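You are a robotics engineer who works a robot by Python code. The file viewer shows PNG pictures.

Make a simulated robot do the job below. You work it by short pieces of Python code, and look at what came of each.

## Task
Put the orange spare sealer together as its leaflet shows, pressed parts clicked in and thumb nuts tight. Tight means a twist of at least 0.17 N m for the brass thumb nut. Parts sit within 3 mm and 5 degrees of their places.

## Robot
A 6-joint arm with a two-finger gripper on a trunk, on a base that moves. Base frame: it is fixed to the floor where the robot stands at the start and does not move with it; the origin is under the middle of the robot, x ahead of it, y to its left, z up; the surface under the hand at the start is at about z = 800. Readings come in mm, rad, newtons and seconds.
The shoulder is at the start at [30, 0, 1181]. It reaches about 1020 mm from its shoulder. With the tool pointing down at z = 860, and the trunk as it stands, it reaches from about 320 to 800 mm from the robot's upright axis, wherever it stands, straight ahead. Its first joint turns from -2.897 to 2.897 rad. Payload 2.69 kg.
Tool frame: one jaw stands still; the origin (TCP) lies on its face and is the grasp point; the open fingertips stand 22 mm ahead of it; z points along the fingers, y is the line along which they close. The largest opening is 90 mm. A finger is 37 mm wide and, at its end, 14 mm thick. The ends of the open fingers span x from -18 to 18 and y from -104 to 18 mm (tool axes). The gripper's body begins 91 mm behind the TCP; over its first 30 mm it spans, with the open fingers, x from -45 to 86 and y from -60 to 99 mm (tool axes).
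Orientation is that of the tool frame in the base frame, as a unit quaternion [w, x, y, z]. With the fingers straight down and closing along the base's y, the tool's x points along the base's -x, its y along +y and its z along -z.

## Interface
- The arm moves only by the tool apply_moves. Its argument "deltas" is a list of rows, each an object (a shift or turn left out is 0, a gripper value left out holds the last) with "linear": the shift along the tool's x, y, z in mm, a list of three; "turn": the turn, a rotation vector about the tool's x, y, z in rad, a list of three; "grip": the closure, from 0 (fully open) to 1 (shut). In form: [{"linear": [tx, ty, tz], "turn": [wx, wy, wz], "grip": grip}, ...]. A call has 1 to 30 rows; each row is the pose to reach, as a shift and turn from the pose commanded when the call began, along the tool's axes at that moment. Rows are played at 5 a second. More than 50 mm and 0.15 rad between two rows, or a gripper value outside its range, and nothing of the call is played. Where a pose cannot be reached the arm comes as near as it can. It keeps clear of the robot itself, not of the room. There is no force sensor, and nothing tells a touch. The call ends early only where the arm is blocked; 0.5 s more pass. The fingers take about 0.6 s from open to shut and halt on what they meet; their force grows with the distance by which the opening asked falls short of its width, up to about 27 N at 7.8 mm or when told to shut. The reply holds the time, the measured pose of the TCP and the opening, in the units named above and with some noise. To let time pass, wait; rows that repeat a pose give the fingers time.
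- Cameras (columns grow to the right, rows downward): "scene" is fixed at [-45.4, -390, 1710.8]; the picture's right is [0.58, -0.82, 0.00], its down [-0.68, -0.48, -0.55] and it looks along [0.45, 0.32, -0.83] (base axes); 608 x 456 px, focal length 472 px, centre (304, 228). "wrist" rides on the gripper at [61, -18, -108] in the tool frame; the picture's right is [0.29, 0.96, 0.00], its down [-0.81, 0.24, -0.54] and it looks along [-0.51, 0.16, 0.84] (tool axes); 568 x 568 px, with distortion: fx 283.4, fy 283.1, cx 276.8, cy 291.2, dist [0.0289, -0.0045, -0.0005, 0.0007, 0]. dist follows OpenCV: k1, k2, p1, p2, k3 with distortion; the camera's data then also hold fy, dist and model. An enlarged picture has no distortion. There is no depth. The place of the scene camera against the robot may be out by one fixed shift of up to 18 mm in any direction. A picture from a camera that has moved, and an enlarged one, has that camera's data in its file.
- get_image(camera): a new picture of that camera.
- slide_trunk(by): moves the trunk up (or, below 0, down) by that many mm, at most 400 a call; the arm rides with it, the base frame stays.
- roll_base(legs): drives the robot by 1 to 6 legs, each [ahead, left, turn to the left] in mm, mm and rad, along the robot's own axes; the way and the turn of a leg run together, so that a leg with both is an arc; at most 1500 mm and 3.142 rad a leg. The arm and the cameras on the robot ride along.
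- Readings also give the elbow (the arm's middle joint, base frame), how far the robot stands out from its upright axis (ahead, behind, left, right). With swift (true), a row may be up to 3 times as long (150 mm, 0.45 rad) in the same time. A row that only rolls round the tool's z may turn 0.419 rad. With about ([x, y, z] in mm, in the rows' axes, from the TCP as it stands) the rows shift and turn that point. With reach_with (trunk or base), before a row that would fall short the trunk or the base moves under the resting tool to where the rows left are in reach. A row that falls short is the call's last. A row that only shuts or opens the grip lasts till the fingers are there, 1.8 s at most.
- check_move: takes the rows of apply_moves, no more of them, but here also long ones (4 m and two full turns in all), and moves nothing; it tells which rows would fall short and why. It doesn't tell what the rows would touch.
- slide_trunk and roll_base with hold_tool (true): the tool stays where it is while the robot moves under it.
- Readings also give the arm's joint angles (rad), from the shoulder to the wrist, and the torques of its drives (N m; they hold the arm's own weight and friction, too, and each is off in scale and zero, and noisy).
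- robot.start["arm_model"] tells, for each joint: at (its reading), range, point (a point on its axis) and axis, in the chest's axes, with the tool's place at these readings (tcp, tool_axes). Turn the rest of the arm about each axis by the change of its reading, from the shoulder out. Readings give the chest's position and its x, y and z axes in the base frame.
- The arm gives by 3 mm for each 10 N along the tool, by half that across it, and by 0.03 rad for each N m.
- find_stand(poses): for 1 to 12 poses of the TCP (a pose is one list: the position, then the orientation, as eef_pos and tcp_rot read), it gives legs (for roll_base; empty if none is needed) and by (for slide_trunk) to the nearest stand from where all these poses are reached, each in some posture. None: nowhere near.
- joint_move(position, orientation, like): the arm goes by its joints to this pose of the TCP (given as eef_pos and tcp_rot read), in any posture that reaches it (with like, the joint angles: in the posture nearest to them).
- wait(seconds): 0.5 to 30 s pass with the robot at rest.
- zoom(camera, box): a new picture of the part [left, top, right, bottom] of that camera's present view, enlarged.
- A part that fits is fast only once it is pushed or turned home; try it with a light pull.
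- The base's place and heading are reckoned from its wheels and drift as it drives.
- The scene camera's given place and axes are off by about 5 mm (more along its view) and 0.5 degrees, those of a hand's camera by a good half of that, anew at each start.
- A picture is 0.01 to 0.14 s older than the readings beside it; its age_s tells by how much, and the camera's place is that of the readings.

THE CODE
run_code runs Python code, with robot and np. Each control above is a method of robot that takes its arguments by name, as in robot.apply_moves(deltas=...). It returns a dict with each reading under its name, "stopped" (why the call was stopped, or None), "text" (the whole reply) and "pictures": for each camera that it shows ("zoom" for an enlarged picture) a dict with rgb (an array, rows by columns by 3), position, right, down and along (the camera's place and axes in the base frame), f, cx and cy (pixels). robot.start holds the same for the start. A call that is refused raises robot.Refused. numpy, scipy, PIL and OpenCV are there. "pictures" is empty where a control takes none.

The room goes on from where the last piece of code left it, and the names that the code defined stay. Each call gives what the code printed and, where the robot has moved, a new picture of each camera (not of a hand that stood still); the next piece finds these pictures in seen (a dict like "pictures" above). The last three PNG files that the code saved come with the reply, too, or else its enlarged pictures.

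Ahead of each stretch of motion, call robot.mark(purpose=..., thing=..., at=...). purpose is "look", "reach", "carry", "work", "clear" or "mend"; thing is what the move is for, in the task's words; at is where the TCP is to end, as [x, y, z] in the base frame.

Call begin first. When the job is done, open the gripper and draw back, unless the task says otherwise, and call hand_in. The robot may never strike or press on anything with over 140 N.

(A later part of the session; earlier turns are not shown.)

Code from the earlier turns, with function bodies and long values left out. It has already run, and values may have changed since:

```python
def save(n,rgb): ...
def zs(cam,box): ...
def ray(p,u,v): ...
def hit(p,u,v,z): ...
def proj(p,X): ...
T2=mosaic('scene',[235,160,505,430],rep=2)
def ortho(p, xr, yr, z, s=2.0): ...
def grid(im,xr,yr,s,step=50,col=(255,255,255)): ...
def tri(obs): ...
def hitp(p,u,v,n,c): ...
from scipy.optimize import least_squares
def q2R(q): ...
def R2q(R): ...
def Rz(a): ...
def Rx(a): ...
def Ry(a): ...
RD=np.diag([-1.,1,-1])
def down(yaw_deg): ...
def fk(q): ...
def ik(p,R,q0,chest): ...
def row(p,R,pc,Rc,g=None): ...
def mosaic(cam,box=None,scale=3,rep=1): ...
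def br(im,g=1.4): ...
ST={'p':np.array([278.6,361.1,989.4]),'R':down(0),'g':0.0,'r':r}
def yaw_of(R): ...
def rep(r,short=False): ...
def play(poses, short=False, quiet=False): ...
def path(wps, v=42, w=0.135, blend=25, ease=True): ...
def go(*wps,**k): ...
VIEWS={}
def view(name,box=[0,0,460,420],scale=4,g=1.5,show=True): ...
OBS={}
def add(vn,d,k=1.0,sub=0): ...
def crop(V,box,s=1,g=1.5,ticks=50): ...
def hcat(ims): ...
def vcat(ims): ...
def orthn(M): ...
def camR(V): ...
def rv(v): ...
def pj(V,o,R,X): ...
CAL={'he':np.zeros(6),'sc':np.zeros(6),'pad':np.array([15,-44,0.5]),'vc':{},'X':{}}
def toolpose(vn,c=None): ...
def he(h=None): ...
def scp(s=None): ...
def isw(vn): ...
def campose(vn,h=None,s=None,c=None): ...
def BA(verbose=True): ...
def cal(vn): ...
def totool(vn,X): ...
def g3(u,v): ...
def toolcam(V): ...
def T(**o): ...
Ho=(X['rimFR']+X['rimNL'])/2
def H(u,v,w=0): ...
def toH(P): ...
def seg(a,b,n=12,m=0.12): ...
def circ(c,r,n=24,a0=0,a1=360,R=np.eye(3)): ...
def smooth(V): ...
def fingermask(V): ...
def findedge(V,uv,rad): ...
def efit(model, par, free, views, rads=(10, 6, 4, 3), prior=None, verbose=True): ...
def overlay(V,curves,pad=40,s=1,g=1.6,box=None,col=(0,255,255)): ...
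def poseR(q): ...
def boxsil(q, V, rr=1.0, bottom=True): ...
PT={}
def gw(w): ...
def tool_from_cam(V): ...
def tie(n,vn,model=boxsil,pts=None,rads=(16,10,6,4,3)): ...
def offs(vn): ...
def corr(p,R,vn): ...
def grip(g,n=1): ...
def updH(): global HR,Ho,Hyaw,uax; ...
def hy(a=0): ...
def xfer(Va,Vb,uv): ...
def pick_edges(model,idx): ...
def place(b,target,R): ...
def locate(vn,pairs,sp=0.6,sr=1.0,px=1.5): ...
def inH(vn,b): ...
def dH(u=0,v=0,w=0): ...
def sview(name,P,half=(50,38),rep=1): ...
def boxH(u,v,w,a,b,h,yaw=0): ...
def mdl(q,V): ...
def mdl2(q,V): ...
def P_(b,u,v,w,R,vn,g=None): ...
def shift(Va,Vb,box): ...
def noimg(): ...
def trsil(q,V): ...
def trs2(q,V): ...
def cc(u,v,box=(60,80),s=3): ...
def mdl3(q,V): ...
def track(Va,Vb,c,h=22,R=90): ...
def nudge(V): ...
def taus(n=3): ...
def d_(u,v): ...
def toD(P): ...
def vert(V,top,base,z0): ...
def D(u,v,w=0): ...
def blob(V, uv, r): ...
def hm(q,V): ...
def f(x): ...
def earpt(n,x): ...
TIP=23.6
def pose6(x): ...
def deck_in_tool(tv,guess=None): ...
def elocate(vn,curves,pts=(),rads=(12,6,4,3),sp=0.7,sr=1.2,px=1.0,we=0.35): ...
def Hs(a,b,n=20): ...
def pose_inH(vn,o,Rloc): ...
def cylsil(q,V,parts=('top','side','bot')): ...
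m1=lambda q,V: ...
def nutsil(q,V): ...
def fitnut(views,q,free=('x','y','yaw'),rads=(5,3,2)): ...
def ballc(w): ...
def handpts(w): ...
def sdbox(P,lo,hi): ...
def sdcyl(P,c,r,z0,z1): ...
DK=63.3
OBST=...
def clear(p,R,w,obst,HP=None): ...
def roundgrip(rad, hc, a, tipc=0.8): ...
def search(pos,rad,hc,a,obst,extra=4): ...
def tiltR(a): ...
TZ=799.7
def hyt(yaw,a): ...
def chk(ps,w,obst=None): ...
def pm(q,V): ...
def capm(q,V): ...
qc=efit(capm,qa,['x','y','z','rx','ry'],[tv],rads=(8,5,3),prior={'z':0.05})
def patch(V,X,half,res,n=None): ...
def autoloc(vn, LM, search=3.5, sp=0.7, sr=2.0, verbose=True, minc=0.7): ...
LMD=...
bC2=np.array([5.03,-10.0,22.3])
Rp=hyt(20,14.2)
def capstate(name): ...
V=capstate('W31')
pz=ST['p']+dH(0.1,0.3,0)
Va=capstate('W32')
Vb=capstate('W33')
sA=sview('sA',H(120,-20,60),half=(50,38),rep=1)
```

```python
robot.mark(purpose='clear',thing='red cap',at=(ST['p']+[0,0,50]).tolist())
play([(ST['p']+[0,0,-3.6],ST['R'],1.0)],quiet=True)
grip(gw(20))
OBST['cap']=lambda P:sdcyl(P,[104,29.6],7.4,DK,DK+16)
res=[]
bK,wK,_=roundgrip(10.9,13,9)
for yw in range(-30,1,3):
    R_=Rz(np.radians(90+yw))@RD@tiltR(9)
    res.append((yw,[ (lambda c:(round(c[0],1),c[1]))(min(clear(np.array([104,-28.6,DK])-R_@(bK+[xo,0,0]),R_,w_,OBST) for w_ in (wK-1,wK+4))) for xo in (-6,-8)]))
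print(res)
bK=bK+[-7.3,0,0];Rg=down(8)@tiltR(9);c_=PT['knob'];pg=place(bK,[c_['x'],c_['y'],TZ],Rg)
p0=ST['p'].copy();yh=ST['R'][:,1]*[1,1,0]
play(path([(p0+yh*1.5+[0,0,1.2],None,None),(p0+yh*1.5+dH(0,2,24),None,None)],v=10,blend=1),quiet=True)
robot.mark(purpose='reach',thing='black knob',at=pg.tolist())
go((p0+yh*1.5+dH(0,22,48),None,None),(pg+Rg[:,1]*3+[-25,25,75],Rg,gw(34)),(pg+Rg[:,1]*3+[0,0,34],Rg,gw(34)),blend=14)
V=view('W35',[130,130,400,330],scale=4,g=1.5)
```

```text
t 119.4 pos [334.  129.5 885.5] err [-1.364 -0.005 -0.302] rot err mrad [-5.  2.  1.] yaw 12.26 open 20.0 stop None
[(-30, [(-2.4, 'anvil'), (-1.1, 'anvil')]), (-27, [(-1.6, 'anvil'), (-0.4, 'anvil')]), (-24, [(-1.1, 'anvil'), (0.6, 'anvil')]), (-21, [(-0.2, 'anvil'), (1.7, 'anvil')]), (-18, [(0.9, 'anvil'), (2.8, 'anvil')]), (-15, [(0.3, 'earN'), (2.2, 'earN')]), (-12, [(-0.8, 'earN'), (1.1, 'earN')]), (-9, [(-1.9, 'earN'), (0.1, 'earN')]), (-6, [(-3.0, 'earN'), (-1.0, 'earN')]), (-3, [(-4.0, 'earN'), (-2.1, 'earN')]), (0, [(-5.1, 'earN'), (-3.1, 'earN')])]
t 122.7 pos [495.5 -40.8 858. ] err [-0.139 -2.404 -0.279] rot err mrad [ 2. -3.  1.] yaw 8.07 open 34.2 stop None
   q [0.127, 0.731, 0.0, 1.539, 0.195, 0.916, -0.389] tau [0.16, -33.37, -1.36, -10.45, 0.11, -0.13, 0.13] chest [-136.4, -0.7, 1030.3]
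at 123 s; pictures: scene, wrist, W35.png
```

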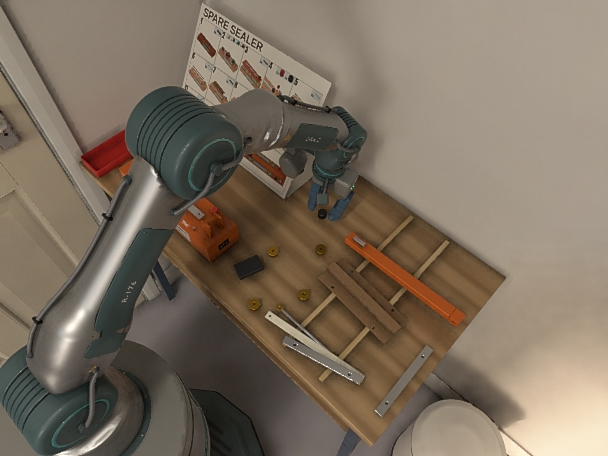

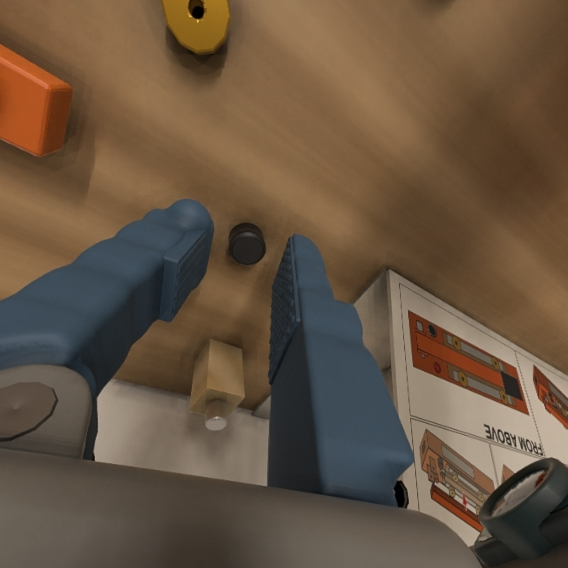

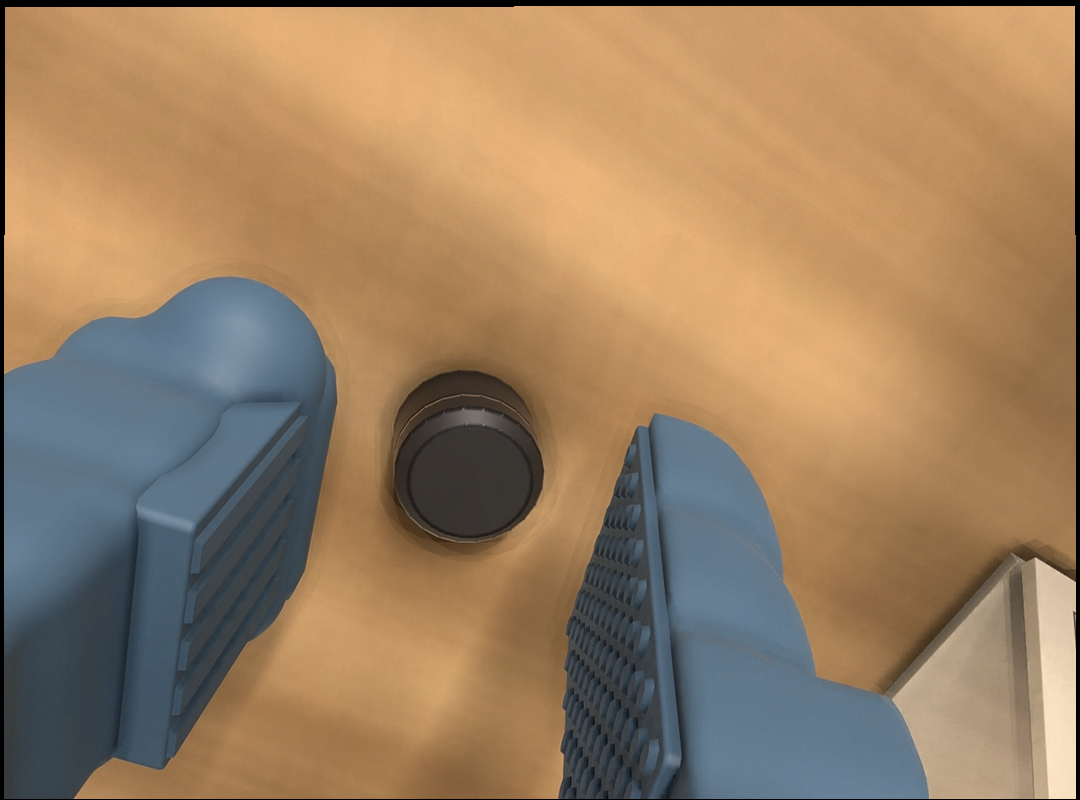

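```python
view('W35b',[0,0,400,460],scale=3,show=False)
c35=cal('W35');c_=efit(m1,dict(PT['knob'],z=TZ,h=15.5,ch=2),['x','y','r','h','ch'],[c35,cal('T1')],rads=(10,5,3))
c_=efit(m1,c_,['x','y'],[c35],rads=(4,3))
pg,Rg_=corr(place(bK,[c_['x'],c_['y'],TZ],Rg)+Rg[:,1]*0.6,Rg,'W35')
play(path([(pg+Rg[:,1]*1.5+[0,0,8],Rg_,gw(31)),(pg,Rg_,gw(28))],v=16,blend=4))
grip(1.0)
assert 19<ST['r']['opening']<23
view('W36',[190,175,332,317],scale=4,show=False)
Rp=hyt(-17,9.5);ph=place(bK,H(103.5,-29,DK+14),Rp)
robot.mark(purpose='carry',thing='black knob',at=place(bK,H(104,-28.6,DK),Rp).tolist())
p0=ST['p'].copy()
ps=path([(p0+[-10,0,50],None,None),(place(bK,H(190,10,DK+58),Rp),Rp,None),(place(bK,H(102,-33,DK+56),Rp),Rp,None),(ph,Rp,None)],blend=14,v=38)
assert chk(ps,21)>1.5
play(ps)
V=view('W37',[150,120,434,380],scale=4,g=1.5)
```

```text
{'x': 504.27, 'y': -49.95, 'r': 10.78, 'h': 16.02, 'ch': 1.65} n 108 med px 0.59
{'x': 504.27, 'y': -49.99} n 54 med px 0.20
t 124.0 pos [494.1 -39.7 823.1] err [-1.504 -0.576 -0.728] rot err mrad [ 5. -2.  0.] yaw 7.94 open 28.0 stop None
   q [0.127, 0.782, 0.0, 1.552, 0.206, 0.859, -0.405] tau [0.24, -34.2, -1.66, -10.01, 0.14, -0.06, 0.08] chest [-136.3, -0.8, 1030.3]
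t 124.7 pos [494.5 -39.2 822.8] err [-1.104 -0.076 -1.028] rot err mrad [ 5. -2.  0.] yaw 7.94 open 20.6 stop None
least clearance (2.770840998279901, 'earN')
t 127.7 pos [269.8 142.2 900. ] err [-0.309 -0.422 -0.504] rot err mrad [3. 1. 0.] yaw -24.82 open 20.6 stop None
   q [-0.283, 0.222, 0.0, 2.302, 0.258, 0.52, 0.496] tau [0.59, -18.63, -1.46, -8.97, 0.04, -0.26, 0.06] chest [-137.8, 0.2, 1030.3]
at 128 s; pictures: scene, wrist, W37.png
```

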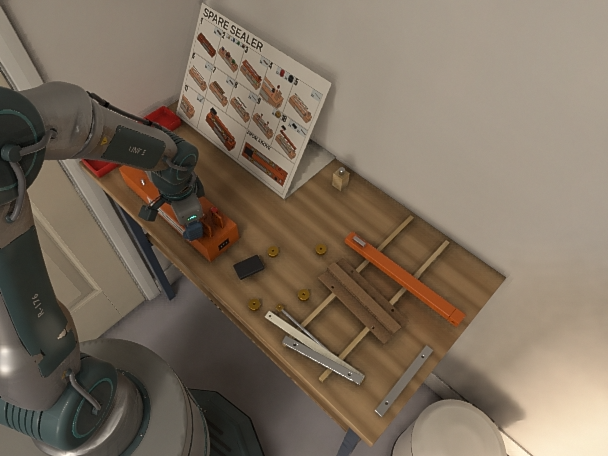

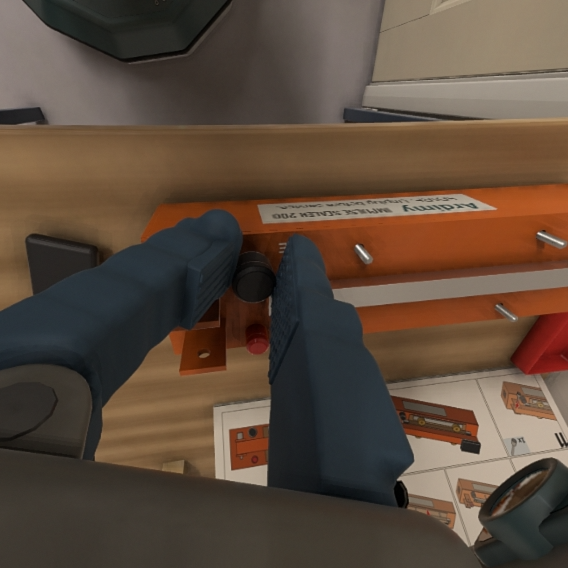

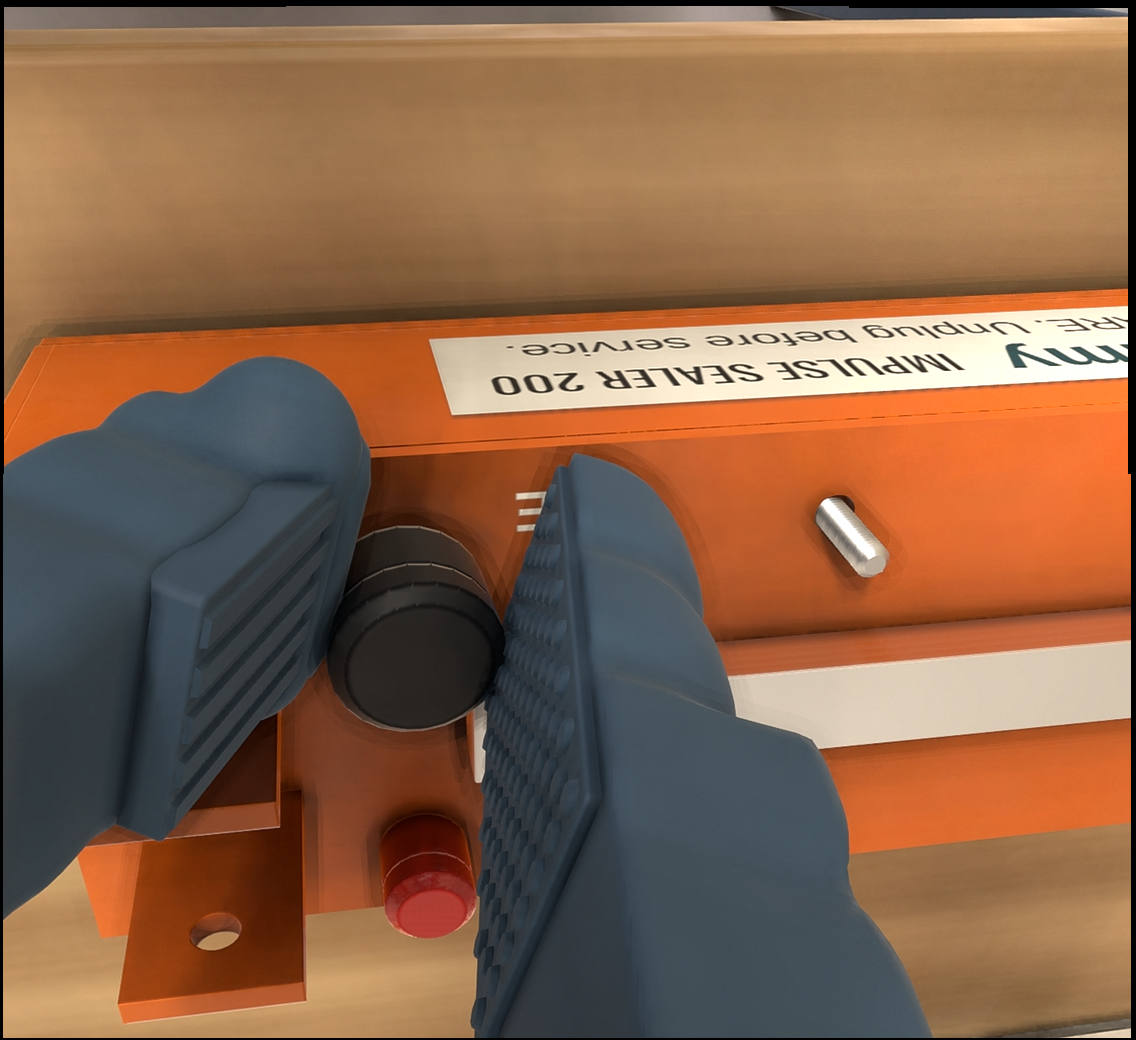

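```python
X=CAL['X']
def dk_edges(): return [Hs((-20,-7.3,DK+9.55),(55,-7.3,DK+9.55)),Hs((-20,8.6,DK+9.55),(30,8.6,DK+9.55))]
elocate('W37',dk_edges(),[(X['tE1'],(515,493)),(X['tE2'],(517,532)),(X['erF'],(124,1022)),(X['erF2'],(307,1000))],sr=2,we=0.15)
c37=cal('W37');print('stud',toH(hit(c37,873,565,Ho[2]+79)),'cap top',toH(hit(c37,430,908,Ho[2]+DK+15.8)))
def knm(q,V):
    R=poseR(q);o=np.array([q['x'],q['y'],q['z']])
    return [circ([0,0,q['h']],q['rt'],24)@R.T+o,circ([0,0,0],q['r'],12,-40,50)@R.T+o,circ([0,0,q['h']-2],q['r'],12,140,235)@R.T+o,circ([0,0,q['hm']],q['r'],12,-45,50)@R.T+o]
t36=toolcam(VIEWS['W36']);t37=toolcam(VIEWS['W37'])
ka=efit(knm,dict(x=bK[0],y=bK[1],z=22.2,yaw=0,rx=189,ry=0,h=15.7,rt=9,r=10.9,hm=8.9),['x','y','h','rt','r','hm'],[t36],rads=(10,6,4,3))
kc=efit(knm,ka,['x','y','z','rx','ry'],[t37],rads=(6,4,3),prior={'z':0.05})
bK2=np.array([kc['x'],kc['y'],kc['z']]);print('knob bottom',inH('W37',bK2))
save('a.png',hcat([overlay(t36,knm(ka,t36),s=2.4,g=2.2,pad=15),overlay(t37,knm(kc,t37),s=2.4,g=2.2,pad=15)]))
```

```text
view corr [-0.752 -1.236  0.05  -0.022  0.135 -0.608] edges px [-0.8, 0.5] pts [[0.5, 0.6], [-0.2, -1.1], [-0.1, 0.8], [-0.4, -0.8]]
stud [ 40.582 -28.558  79.   ] cap top [104.218  28.524  79.1  ]
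{'x': -8.16, 'y': -12.66, 'h': 17.2, 'rt': 8.86, 'r': 10.19, 'hm': 9.18} n 60 med px 0.55
{'x': -7.84, 'y': -12.78, 'z': 22.19, 'rx': 189.57, 'ry': 1.31} n 60 med px 0.54
knob bottom [104.991 -28.871  77.828]
at 128 s; pictures: a.png
```

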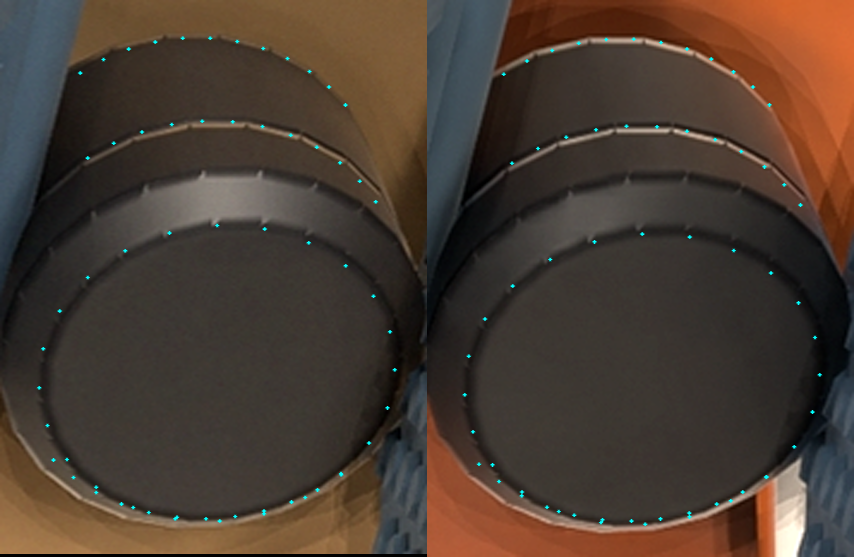

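```python
def knm(q,V):
    R=poseR(q);o=np.array([q['x'],q['y'],q['z']])
    return [circ([0,0,0],q['r'],12,-50,50)@R.T+o,circ([0,0,q['hs']],q['r'],16,95,235)@R.T+o,circ([0,0,q['hm']],q['r'],12,-55,55)@R.T+o,circ([0,0,q['hs']],q['r'],12,-60,60)@R.T+o]
ka=efit(knm,dict(x=-8.7,y=-12.7,z=22.2,yaw=0,rx=189,ry=0,hs=14,r=10.8,hm=8.9),['x','y','hs','r','hm'],[t36],rads=(6,4,3))
kc=efit(knm,ka,['x','y','z','rx','ry'],[t37],rads=(6,4,3),prior={'z':0.05})
bK2=np.array([kc['x'],kc['y'],kc['z']]);print('knob bottom',inH('W37',bK2))
save('a.png',hcat([overlay(t36,knm(ka,t36),s=2.2,g=2.2,pad=15),overlay(t37,knm(kc,t37),s=2.2,g=2.2,pad=15)]))
```

```text
{'x': -8.53, 'y': -12.72, 'hs': 14.42, 'r': 10.54, 'hm': 9.21} n 51 med px 0.65
{'x': -8.24, 'y': -12.96, 'z': 22.19, 'rx': 191.71, 'ry': 0.93} n 52 med px 0.45
knob bottom [105.278 -28.544  77.796]
at 128 s; pictures: a.png
```

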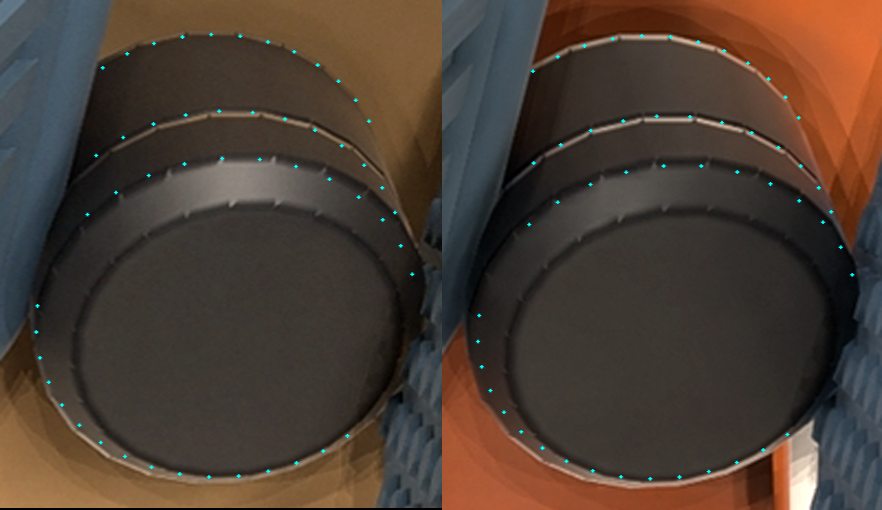

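```python
bK2=np.array([-8.4,-12.8,22.2]);Rp=hyt(-17,10)
play(path([P_(bK2,103.9,-28.6,DK+10,Rp,'W37'),P_(bK2,103.9,-28.6,DK+4,Rp,'W37')],v=2.5,blend=0.3))
LMK=[(X['erF'],'W37',1.5),(X['erF2'],'W37',1.5),(hit(c37,430,908,Ho[2]+DK+16),'W37',5),(hit(c37,873,565,Ho[2]+79),'W37',1.8),(hit(c37,522,512,Ho[2]+63.5),'W37',2.2),(hit(c37,279,826,Ho[2]+103),'W37',1.2)]
def knobstate(name):
    V=view(name,[170,190,400,385],scale=4,show=False);autoloc(name,LMK)
    tv=toolcam(V);q=efit(knm,kc,['x','y','z','rx','ry'],[tv],rads=(8,5,3),prior={'z':0.1})
    print('knob bottom',inH(name,[q['x'],q['y'],q['z']]));return V
V=knobstate('W38');save('a.png',crop(V,[0,50,800,780],0.8,1.6))
```

```text
t 129.1 pos [269.4 142.8 890.9] err [-0.551 -0.989  0.862] rot err mrad [ 2. -3.  2.] yaw -24.68 open 20.6 stop None
   q [-0.283, 0.241, 0.0, 2.314, 0.281, 0.483, 0.471] tau [0.55, -17.86, -1.54, -8.31, 0.07, -0.17, 0.08] chest [-137.8, 0.3, 1030.3]
autoloc 3 of 6 [0.98, 0.99, 0.99] corr [-0.3 -0.1  0.1  0.2 -0.5 -0.6] max px 0.3
{'x': -7.39, 'y': -13.37, 'z': 20.65, 'rx': 192.64, 'ry': 1.33} n 52 med px 0.35
knob bottom [104.498 -29.785  69.297]
at 129 s; pictures: scene, wrist, a.png
```

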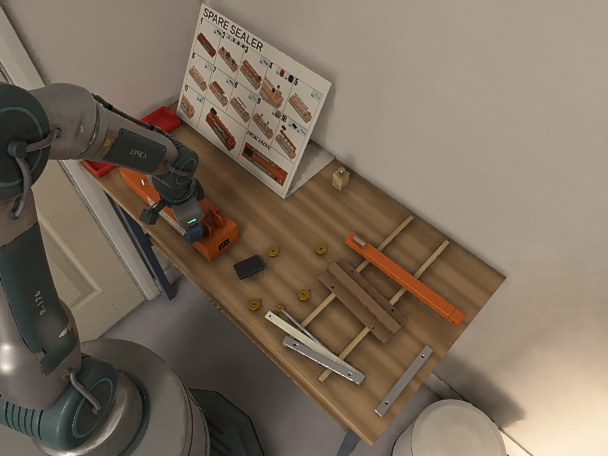

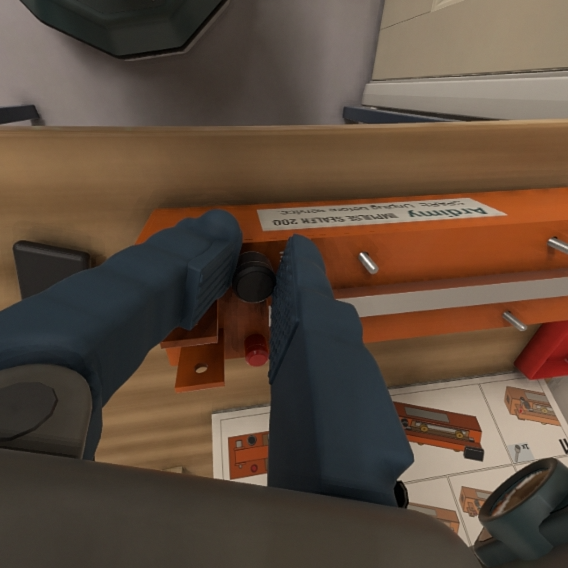

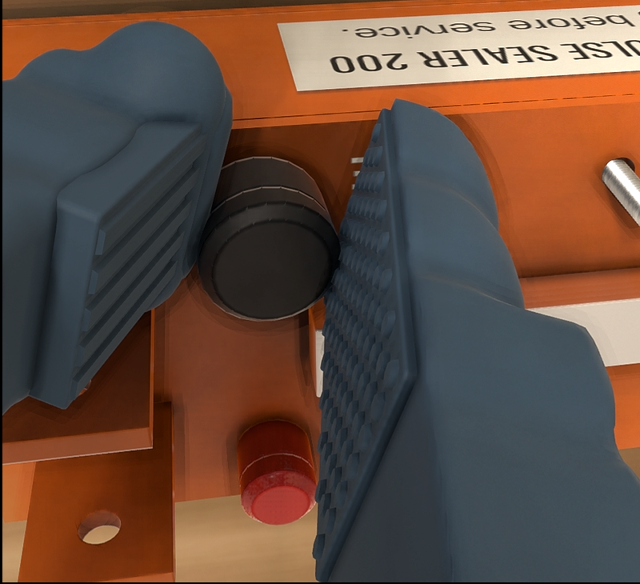

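```python
print(inH('W38',bK2),shift(VIEWS['W37'],VIEWS['W37'],[330,520,510,740]))
robot.mark(purpose='work',thing='black knob: press home, light pull',at=(ST['p']+[0,0,-4.3]).tolist())
pz=ST['p'].copy()
go((pz+[0,0,-4.3-6],None,None),v=4)
def knobstate(name):
    V=view(name,[170,190,400,385],scale=4,show=False);autoloc(name,LMK);print('knob bottom',inH(name,bK2),'hand z',tool_from_cam(V)[0][2]);return V
Va=knobstate('W39')
go((pz+[0,0,-4.3+3.3],None,None),v=5)
Vb=knobstate('W40');print('knob in hand',shift(Va,Vb,[250,190,430,400]))
sA=sview('sA',H(120,-20,60),half=(50,38),rep=1)
save('a.png',hcat([crop(Va,[100,100,600,600],0.9,1.6),crop(Vb,[100,100,600,600],0.9,1.6),br(sA['rgb'],1.6)]))
```

```text
[104.001 -28.571  67.874] [-0. -0.]
t 130.2 pos [268.9 143.3 884.8] err [-1.051 -0.489  5.062] rot err mrad [ 3. -7.  0.] yaw -24.78 open 20.6 stop None
   q [-0.284, 0.255, 0.0, 2.318, 0.288, 0.463, 0.468] tau [1.01, -10.67, -1.14, -6.04, -0.26, -0.4, 0.01] chest [-139.7, -0.1, 1031.1]
autoloc 3 of 6 [0.97, 0.99, 0.99] corr [-0.2 -0.3  0.5 -1.7 -0.6  1.6] max px 0.8
knob bottom [103.69  -28.757  62.91 ] hand z 885.4654582860494
t 131.3 pos [268.5 143.2 889.3] err [-1.451 -0.589  0.262] rot err mrad [ 2. -3.  2.] yaw -24.68 open 20.6 stop None
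   q [-0.284, 0.244, 0.0, 2.316, 0.286, 0.478, 0.469] tau [-0.05, -19.66, -1.61, -9.38, 0.39, -0.28, -0.02] chest [-138.8, 0.9, 1032.1]
autoloc 2 of 6 [0.97, 0.99] corr [ -0.5  -0.1  -1.    3.4   2.3 -13.6] max px 5.1
knob bottom [103.095 -29.521  64.969] hand z 889.1398173473189
knob in hand [-0.06  0.41]
at 131 s; pictures: scene, wrist, a.png
```

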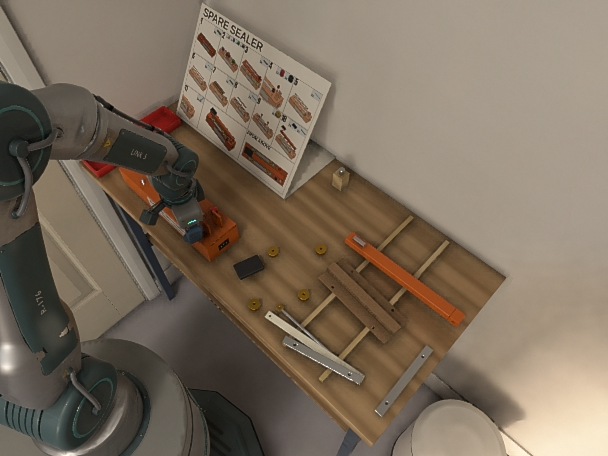

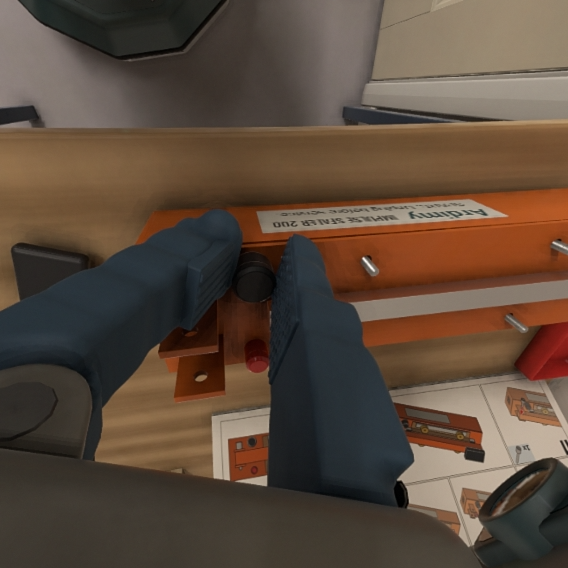

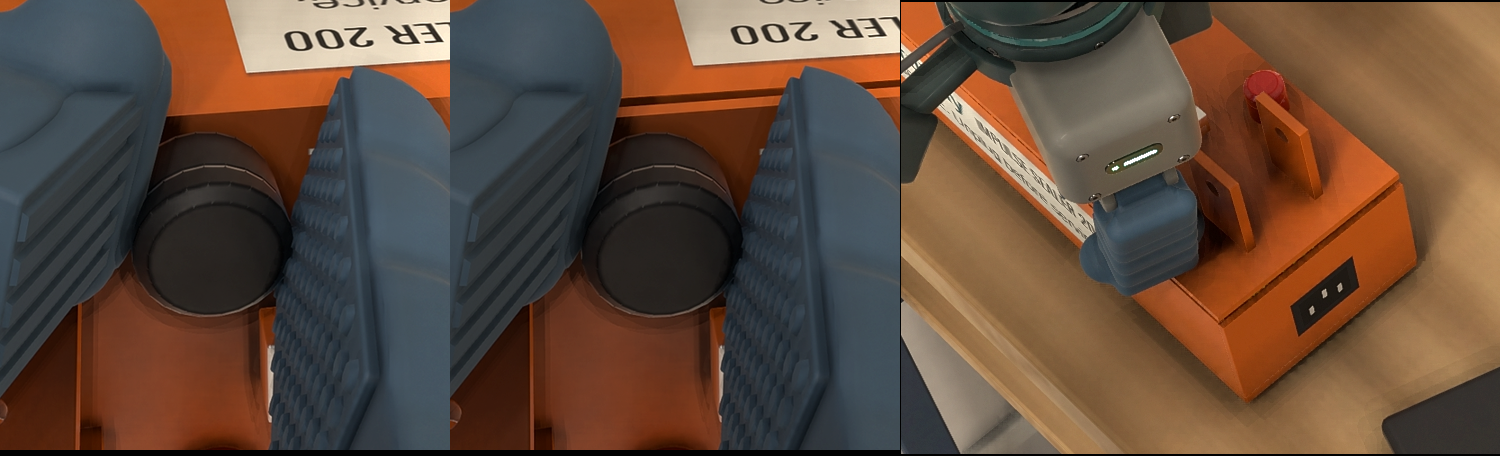

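```python
robot.mark(purpose='clear',thing='black knob',at=(ST['p']+[0,0,50]).tolist())
play([(ST['p']+[0,0,-4.2],ST['R'],1.0)],quiet=True)
grip(gw(27))
OBST['knob']=lambda P:sdcyl(P,[104,-28.6],10.8,DK,DK+16)
sP=sview('sP',[255,-280,812],half=(92,66),rep=2)
save('a.png',crop(sP,[0,0,1104,792],1.6,1.25))
```

```text
t 132.5 pos [269.  143.8 885.3] err [-0.951  0.011  0.462] rot err mrad [ 0. -1.  2.] yaw -24.69 open 27.3 stop None
at 133 s; pictures: scene, wrist, a.png
```

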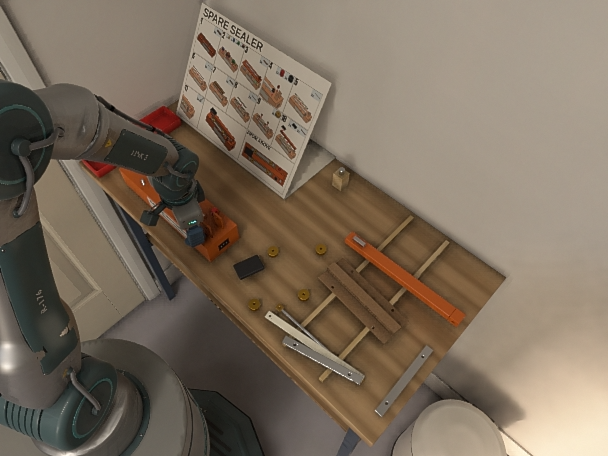

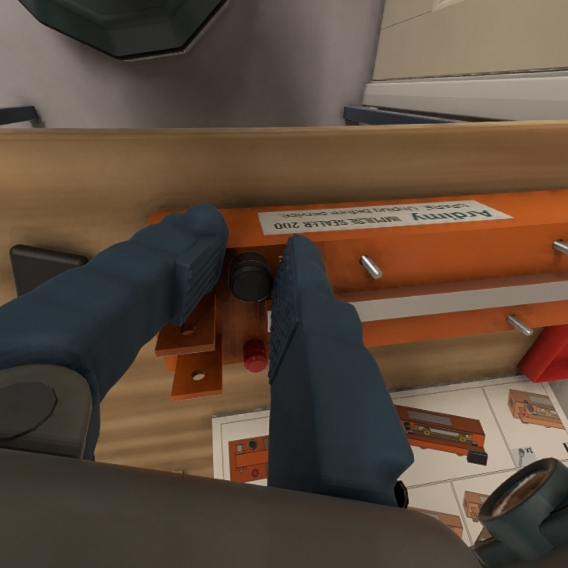

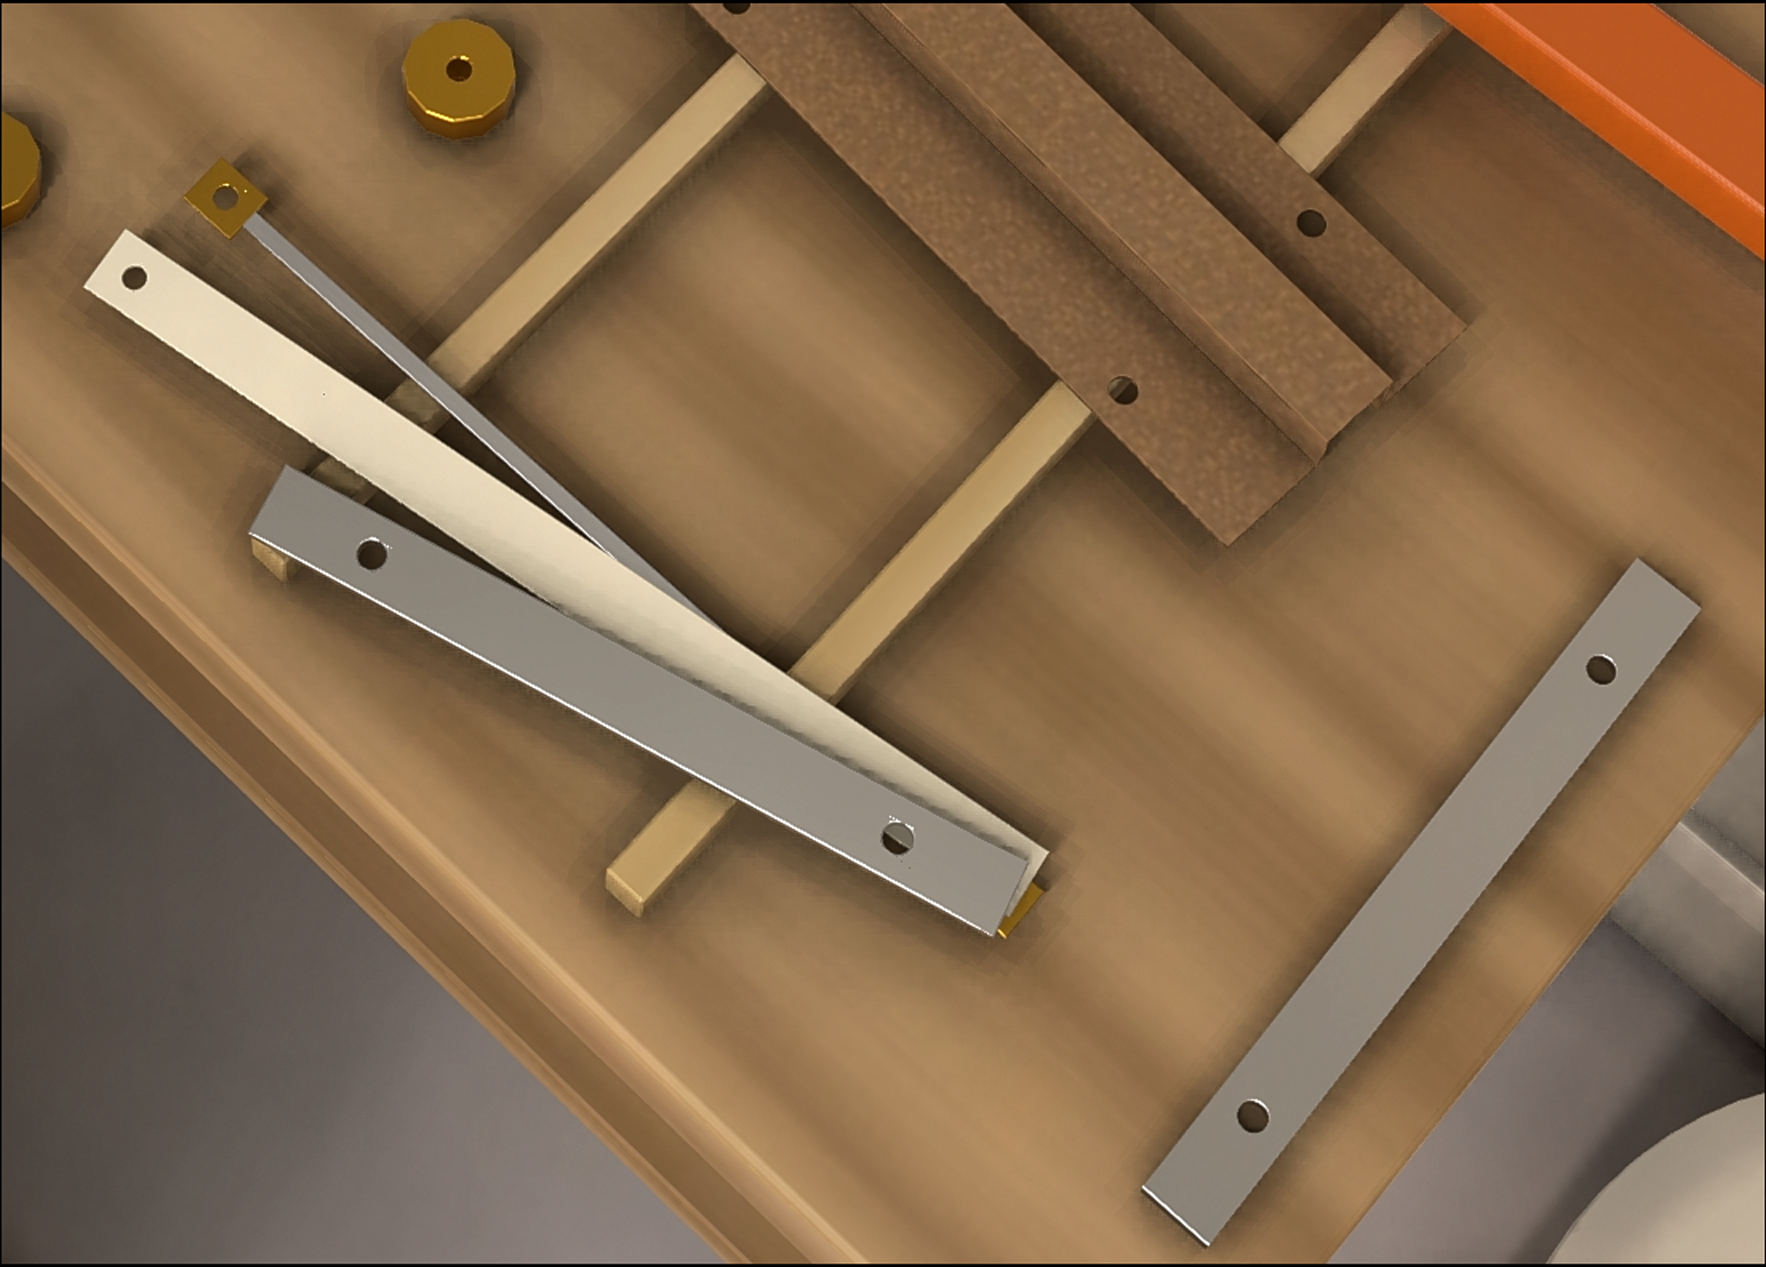

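```python
def zfor(V,a,b,L):
    s=least_squares(lambda z:np.linalg.norm(hit(V,*a,z[0])-hit(V,*b,z[0]))-L,[810]);return s.x[0]
h1=[blob(sP,d_(371,553),9.5)[0],blob(sP,d_(897,837),10)[0]];h2=[blob(sP,d_(1601,669),9.5)[0],blob(sP,d_(1253,1115),10)[0]]
print('z1',zfor(sP,*h1,120),'z2',zfor(sP,*h2,120))
print('clamp1',[hit(sP,*h,818).round(1) for h in h1],[hit(sP,*d_(*p),818).round(1) for p in [(286,464),(249,532),(1030,858),(993,935)]])
print('clamp2',[hit(sP,*h,803).round(1) for h in h2],[hit(sP,*d_(*p),803).round(1) for p in [(1639,558),(1701,607),(1143,1188),(1209,1245)]])
print('table right edge',[hit(sP,*d_(*p),TZ).round(1) for p in [(1764,716),(1330,1260)]])
view_=VIEWS['W28']
W27b=None
print('cream',[hit(sP,*d_(*p),817).round(1) for p in [(134,277),(126,229),(84,287),(1050,852)]],T(W27=(552,55),sP=d_(126,229)))
print('tab',[T(W27=a,sP=d_(*b))[0].round(1) for a,b in [((386,57),(231,238)),((477,130),(184,197)),((436,209),(222,158)),((345,143),(268,199)),((411,136),(225,197))]],'right tab',[hit(sP,*d_(*p),812).round(1) for p in [(1046,891),(1005,939)]])
print('rail ends',[hit(sP,*d_(*p),811.7).round(1) for p in [(608,870),(643,897),(737,54),(766,82),(1060,380),(1090,407)]])
def ikw(p,R,q0=None,dz=0):
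    ch=np.array(ST['r']['chest position'])+[0,0,dz];az=np.arctan2(p[1]-ch[1],p[0]-ch[0])
    yw=np.radians(yaw_of(R));j7=(az-yw+np.pi)%(2*np.pi)-np.pi
    q,e=ik(np.array(p),R,[-az,0.5,0,2,0,0.7,j7] if q0 is None else q0,ch);return q.round(2),round(e,1)
for dz in (0,-100,100):
  for a in (20,25): print(dz,a,ikw([215,-245,830],down(-83)@tiltR(a),dz=dz),ikw(H(-20,-25,90),hy(-90)@tiltR(a),dz=dz))
```

```text
z1 816.1495276795105 z2 802.3980102826501
clamp1 [array([ 205.7, -187.2,  818. ]), array([ 220.1, -306.1,  818. ])] [array([ 211. , -161.3,  818. ]), array([ 194.8, -163.9,  818. ]), array([ 232.2, -329.5,  818. ]), array([ 215.2, -331.5,  818. ])]
clamp2 [array([ 338.6, -404. ,  803. ]), array([ 219.5, -390.4,  803. ])] [array([ 364.6, -399.3,  803. ]), array([ 362.7, -414.7,  803. ]), array([ 195.6, -379.9,  803. ]), array([ 194. , -395.6,  803. ])]
table right edge [array([ 351.1, -435.9,  799.7]), array([ 206.1, -416. ,  799.7])]
cream [array([ 225.5, -110. ,  817. ]), array([ 233.1, -101.9,  817. ]), array([ 217.5, -102.8,  817. ]), array([ 235.8, -332.1,  817. ])] (array([ 233.057, -101.845,  817.172]), array([0.07, 0.07]))
tab [array([ 244.4, -121.2,  817.2]), array([ 246.1, -107.5,  817.4]), array([ 257.8, -108.9,  818.3]), array([ 256.1, -122.6,  818. ]), array([ 251. , -115.1,  818.6])] right tab [array([ 230.4, -335.2,  812. ]), array([ 217.6, -333.5,  812. ])]
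rail ends [array([ 182.9, -262.2,  811.7]), array([ 182.6, -270.9,  811.7]), array([ 346.5, -183.9,  811.7]), array([ 344.6, -192.8,  811.7]), array([ 323.5, -281.4,  811.7]), array([ 322.1, -289.7,  811.7])]
0 20 (array([ 0.8 ,  0.39,  0.  ,  2.41,  1.15,  0.3 , -0.46]), np.float64(0.0)) (array([-0.68,  0.35,  0.  ,  2.19, -0.64,  0.43,  2.96]), np.float64(0.0))
0 25 (array([ 0.85,  0.4 ,  0.  ,  2.44,  1.45,  0.36, -0.8 ]), np.float64(0.0)) (array([-0.72,  0.35,  0.  ,  2.24, -0.91,  0.41,  3.25]), np.float64(0.0))
-100 20 (array([0.8 , 0.14, 0.  , 2.35, 0.59, 0.51, 0.14]), np.float64(0.0)) (array([-0.68,  0.18,  0.  ,  2.1 , -0.42,  0.66,  2.7 ]), np.float64(0.0))
-100 25 (array([ 0.85,  0.14,  0.  ,  2.39,  0.82,  0.49, -0.1 ]), np.float64(0.0)) (array([-0.72,  0.16,  0.  ,  2.15, -0.58,  0.62,  2.87]), np.float64(0.0))
100 20 (array([ 0.8 ,  0.68,  0.  ,  2.39, -1.11, -0.31,  1.77]), np.float64(0.0)) (array([-0.68,  0.58,  0.  ,  2.22, -1.19,  0.27,  3.53]), np.float64(0.0))
100 25 (array([ 0.85,  0.7 ,  0.  ,  2.41, -1.03, -0.42,  1.63]), np.float64(0.0)) (array([-0.72,  0.59,  0.  ,  2.25, -1.54,  0.32,  3.92]), np.float64(0.0))
at 133 s; pictures: none, as the robot has not moved
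```

```python
p0=ST['p'].copy();yh=ST['R'][:,1]*[1,1,0]
play(path([(p0+yh*1.5+[0,0,1.2],None,None),(p0+yh*1.5+dH(0,-2,24),None,None)],v=10,blend=1),quiet=True)
Rg=down(-83.1)@tiltR(25);bS=np.array([0,0,TIP-3.2])
pg=place(bS,[219.3,-231,816],Rg)
robot.mark(purpose='reach',thing='top clamp strip (it lies on the cream strip)',at=pg.tolist())
go((p0+yh*1.5+dH(0,-8,62),None,None),(pg+Rg[:,1]*2+[0,0,32+90],Rg,gw(28)),blend=20)
r=robot.slide_trunk(by=-90);ST['p']=ST['p']+[0,0,-90];ST['r']=r;rep(r)
V=view('W41',[100,0,440,460],scale=3,g=1.2)
```

```text
t 137.0 pos [ 212.5 -232.9  957. ] err [-0.041 -1.082 -0.334] rot err mrad [4. 2. 5.] yaw -82.92 open 27.3 stop None
   q [0.836, 0.049, 0.0, 2.395, 0.716, 0.559, 0.023] tau [0.49, -13.69, -1.27, -9.89, 0.46, -0.15, 0.08] chest [-139.0, -2.1, 1031.0]
t 138.6 pos [ 212.2 -232.1  867. ] err [-0.341 -0.282 -0.334] rot err mrad [1. 2. 5.] yaw -82.88 open 27.3 stop None
   q [0.834, 0.047, 0.0, 2.393, 0.712, 0.559, 0.026] tau [0.4, -13.32, -1.43, -10.04, 0.45, -0.2, 0.02] chest [-139.8, -0.8, 940.9]
at 139 s; pictures: scene, wrist, W41.png
```

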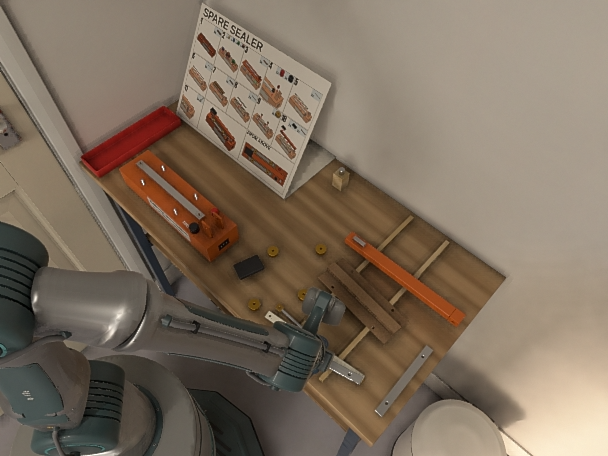

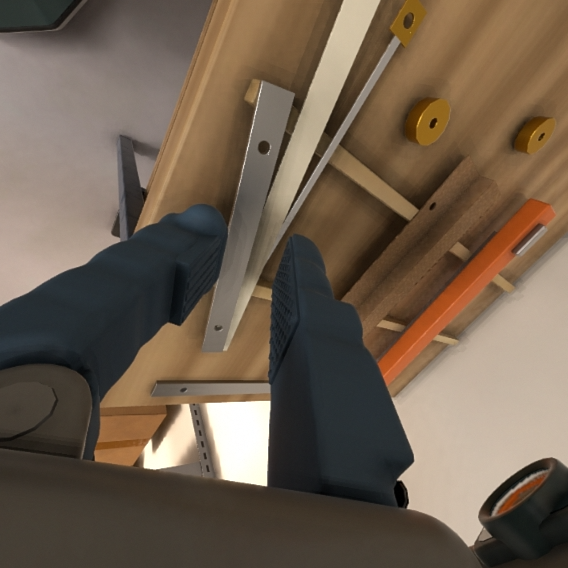

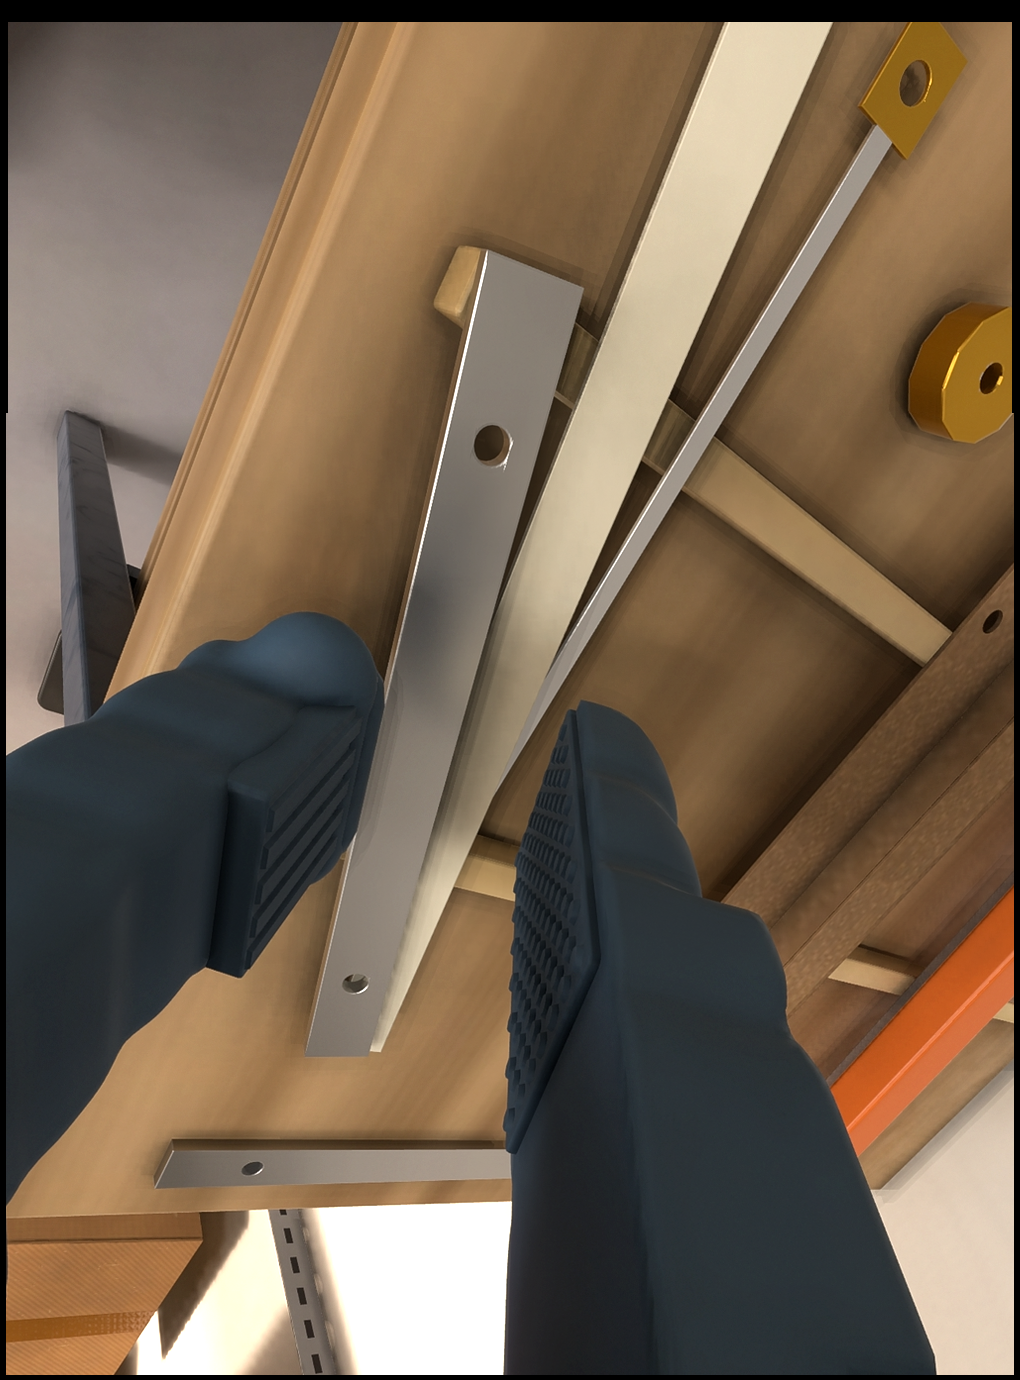

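```python
W41=VIEWS['W41']
add('W41',{'q1L':blob(W41,(493,445),20)[0],'q1R':blob(W41,(356,984),11)[0],'q1a':(584,288),'q1b':(486,251),'q1c':(369,1056),'q1d':(305,1055),'crR':(380,1051),'q2N':blob(W41,(252,1168),9)[0],'tabL':(916,82),'nutC':(992,378),'cvNL':(993,621)})
add('sP',{'q1L':h1[0],'q1R':h1[1],'q1a':d_(286,464),'q1b':d_(249,532),'q1c':d_(1030,858),'q1d':d_(993,935),'crR':d_(1050,852),'q2N':h2[1],'tabL':d_(225,197),'nutC':d_(459,68)})
add('T2',{'cvNL':blob(T2,(586,762),8.5)[0]});add('W18',{'cvNL':(1443,1090)});del OBS['cvNL']['W18']
BA(False);updH();print(CAL['he'],CAL['vc']['W41'])
for n in ['q1L','q1R','q1a','q1b','q1c','q1d','crR','q2N','tabL','nutC','cvNL']: print(n,CAL['X'][n].round(1),[np.round(proj(cal(v),CAL['X'][n])-uv,1).tolist() for v,uv in OBS[n].items()])
c41=cal('W41')
# the cream strip's far edge, seen by both cameras
sP=cal('sP')
def edgeline(Va,ua,Vb,ub):
    n=np.cross(ray(Vb,*ub[0]),ray(Vb,*ub[1]));return [hitp(Va,*u,n,n@Vb['position']).round(1) for u in ua]
print('cream far edge',edgeline(c41,[(829,25),(640,463),(520,750),(383,1045)],sP,[d_(126,229),d_(1050,852)]))
print('ribbon far edge',edgeline(c41,[(890,148),(690,475),(560,690)],sP,[d_(257,212),d_(715,622)]))
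print('rail',edgeline(c41,[(716,436),(951,634)],sP,[d_(428,358),d_(737,54)]))
```

```text
211.9497595254215 809.6209577830592 809.4369230201406
[315.832 230.037 799.029] -97.83364340867942
[ 1.731 -1.67  -2.5    4.037 -0.476 -2.095] [ 0.    -0.287 -0.104 -0.056  0.036 -0.099]
q1L [ 206.3 -186.6  816. ] [[-0.2, 0.0], [0.0, -0.4]]
q1R [ 220.7 -305.8  815.9] [[-0.0, -0.0], [0.0, -0.0]]
q1a [ 211.  -161.1  817.8] [[-0.1, 0.0], [-0.0, -0.1]]
q1b [ 195.4 -163.2  815.3] [[0.2, -0.0], [0.0, 0.4]]
q1c [ 232.2 -329.4  817.1] [[0.6, 0.0], [-0.2, 0.7]]
q1d [ 216.2 -331.2  814.7] [[-0.3, -0.0], [0.1, -0.3]]
crR [ 237.  -331.7  813.2] [[-0.1, -0.0], [0.0, -0.1]]
q2N [ 219.6 -390.2  802.8] [[-0.2, -0.0], [0.1, -0.2]]
tabL [ 251.  -114.9  818.4] [[0.4, -0.1], [-0.2, -0.1], [0.0, 0.3], [0.3, 0.0]]
nutC [ 306.5 -136.7  814. ] [[-0.4, 0.5], [-0.2, -0.1], [-0.1, -0.2], [-0.5, 0.9]]
cvNL [ 356.5 -176.6  813.2] [[-0.3, 0.2], [-0.4, -0.4]]
cream far edge [array([ 233.6, -116.7,  816.1]), array([ 234.1, -179.4,  816.9]), array([ 233.7, -236.9,  820.2]), array([ 236.8, -328.9,  813.8])]
ribbon far edge [array([ 252.2, -123. ,  818.4]), array([ 245.5, -177.6,  816.5]), array([ 239.7, -223.9,  815.6])]
rail [array([ 253.9, -169.4,  807.3]), array([ 349.3, -183.6,  809.7])]
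at 139 s; pictures: none, as the robot has not moved
```

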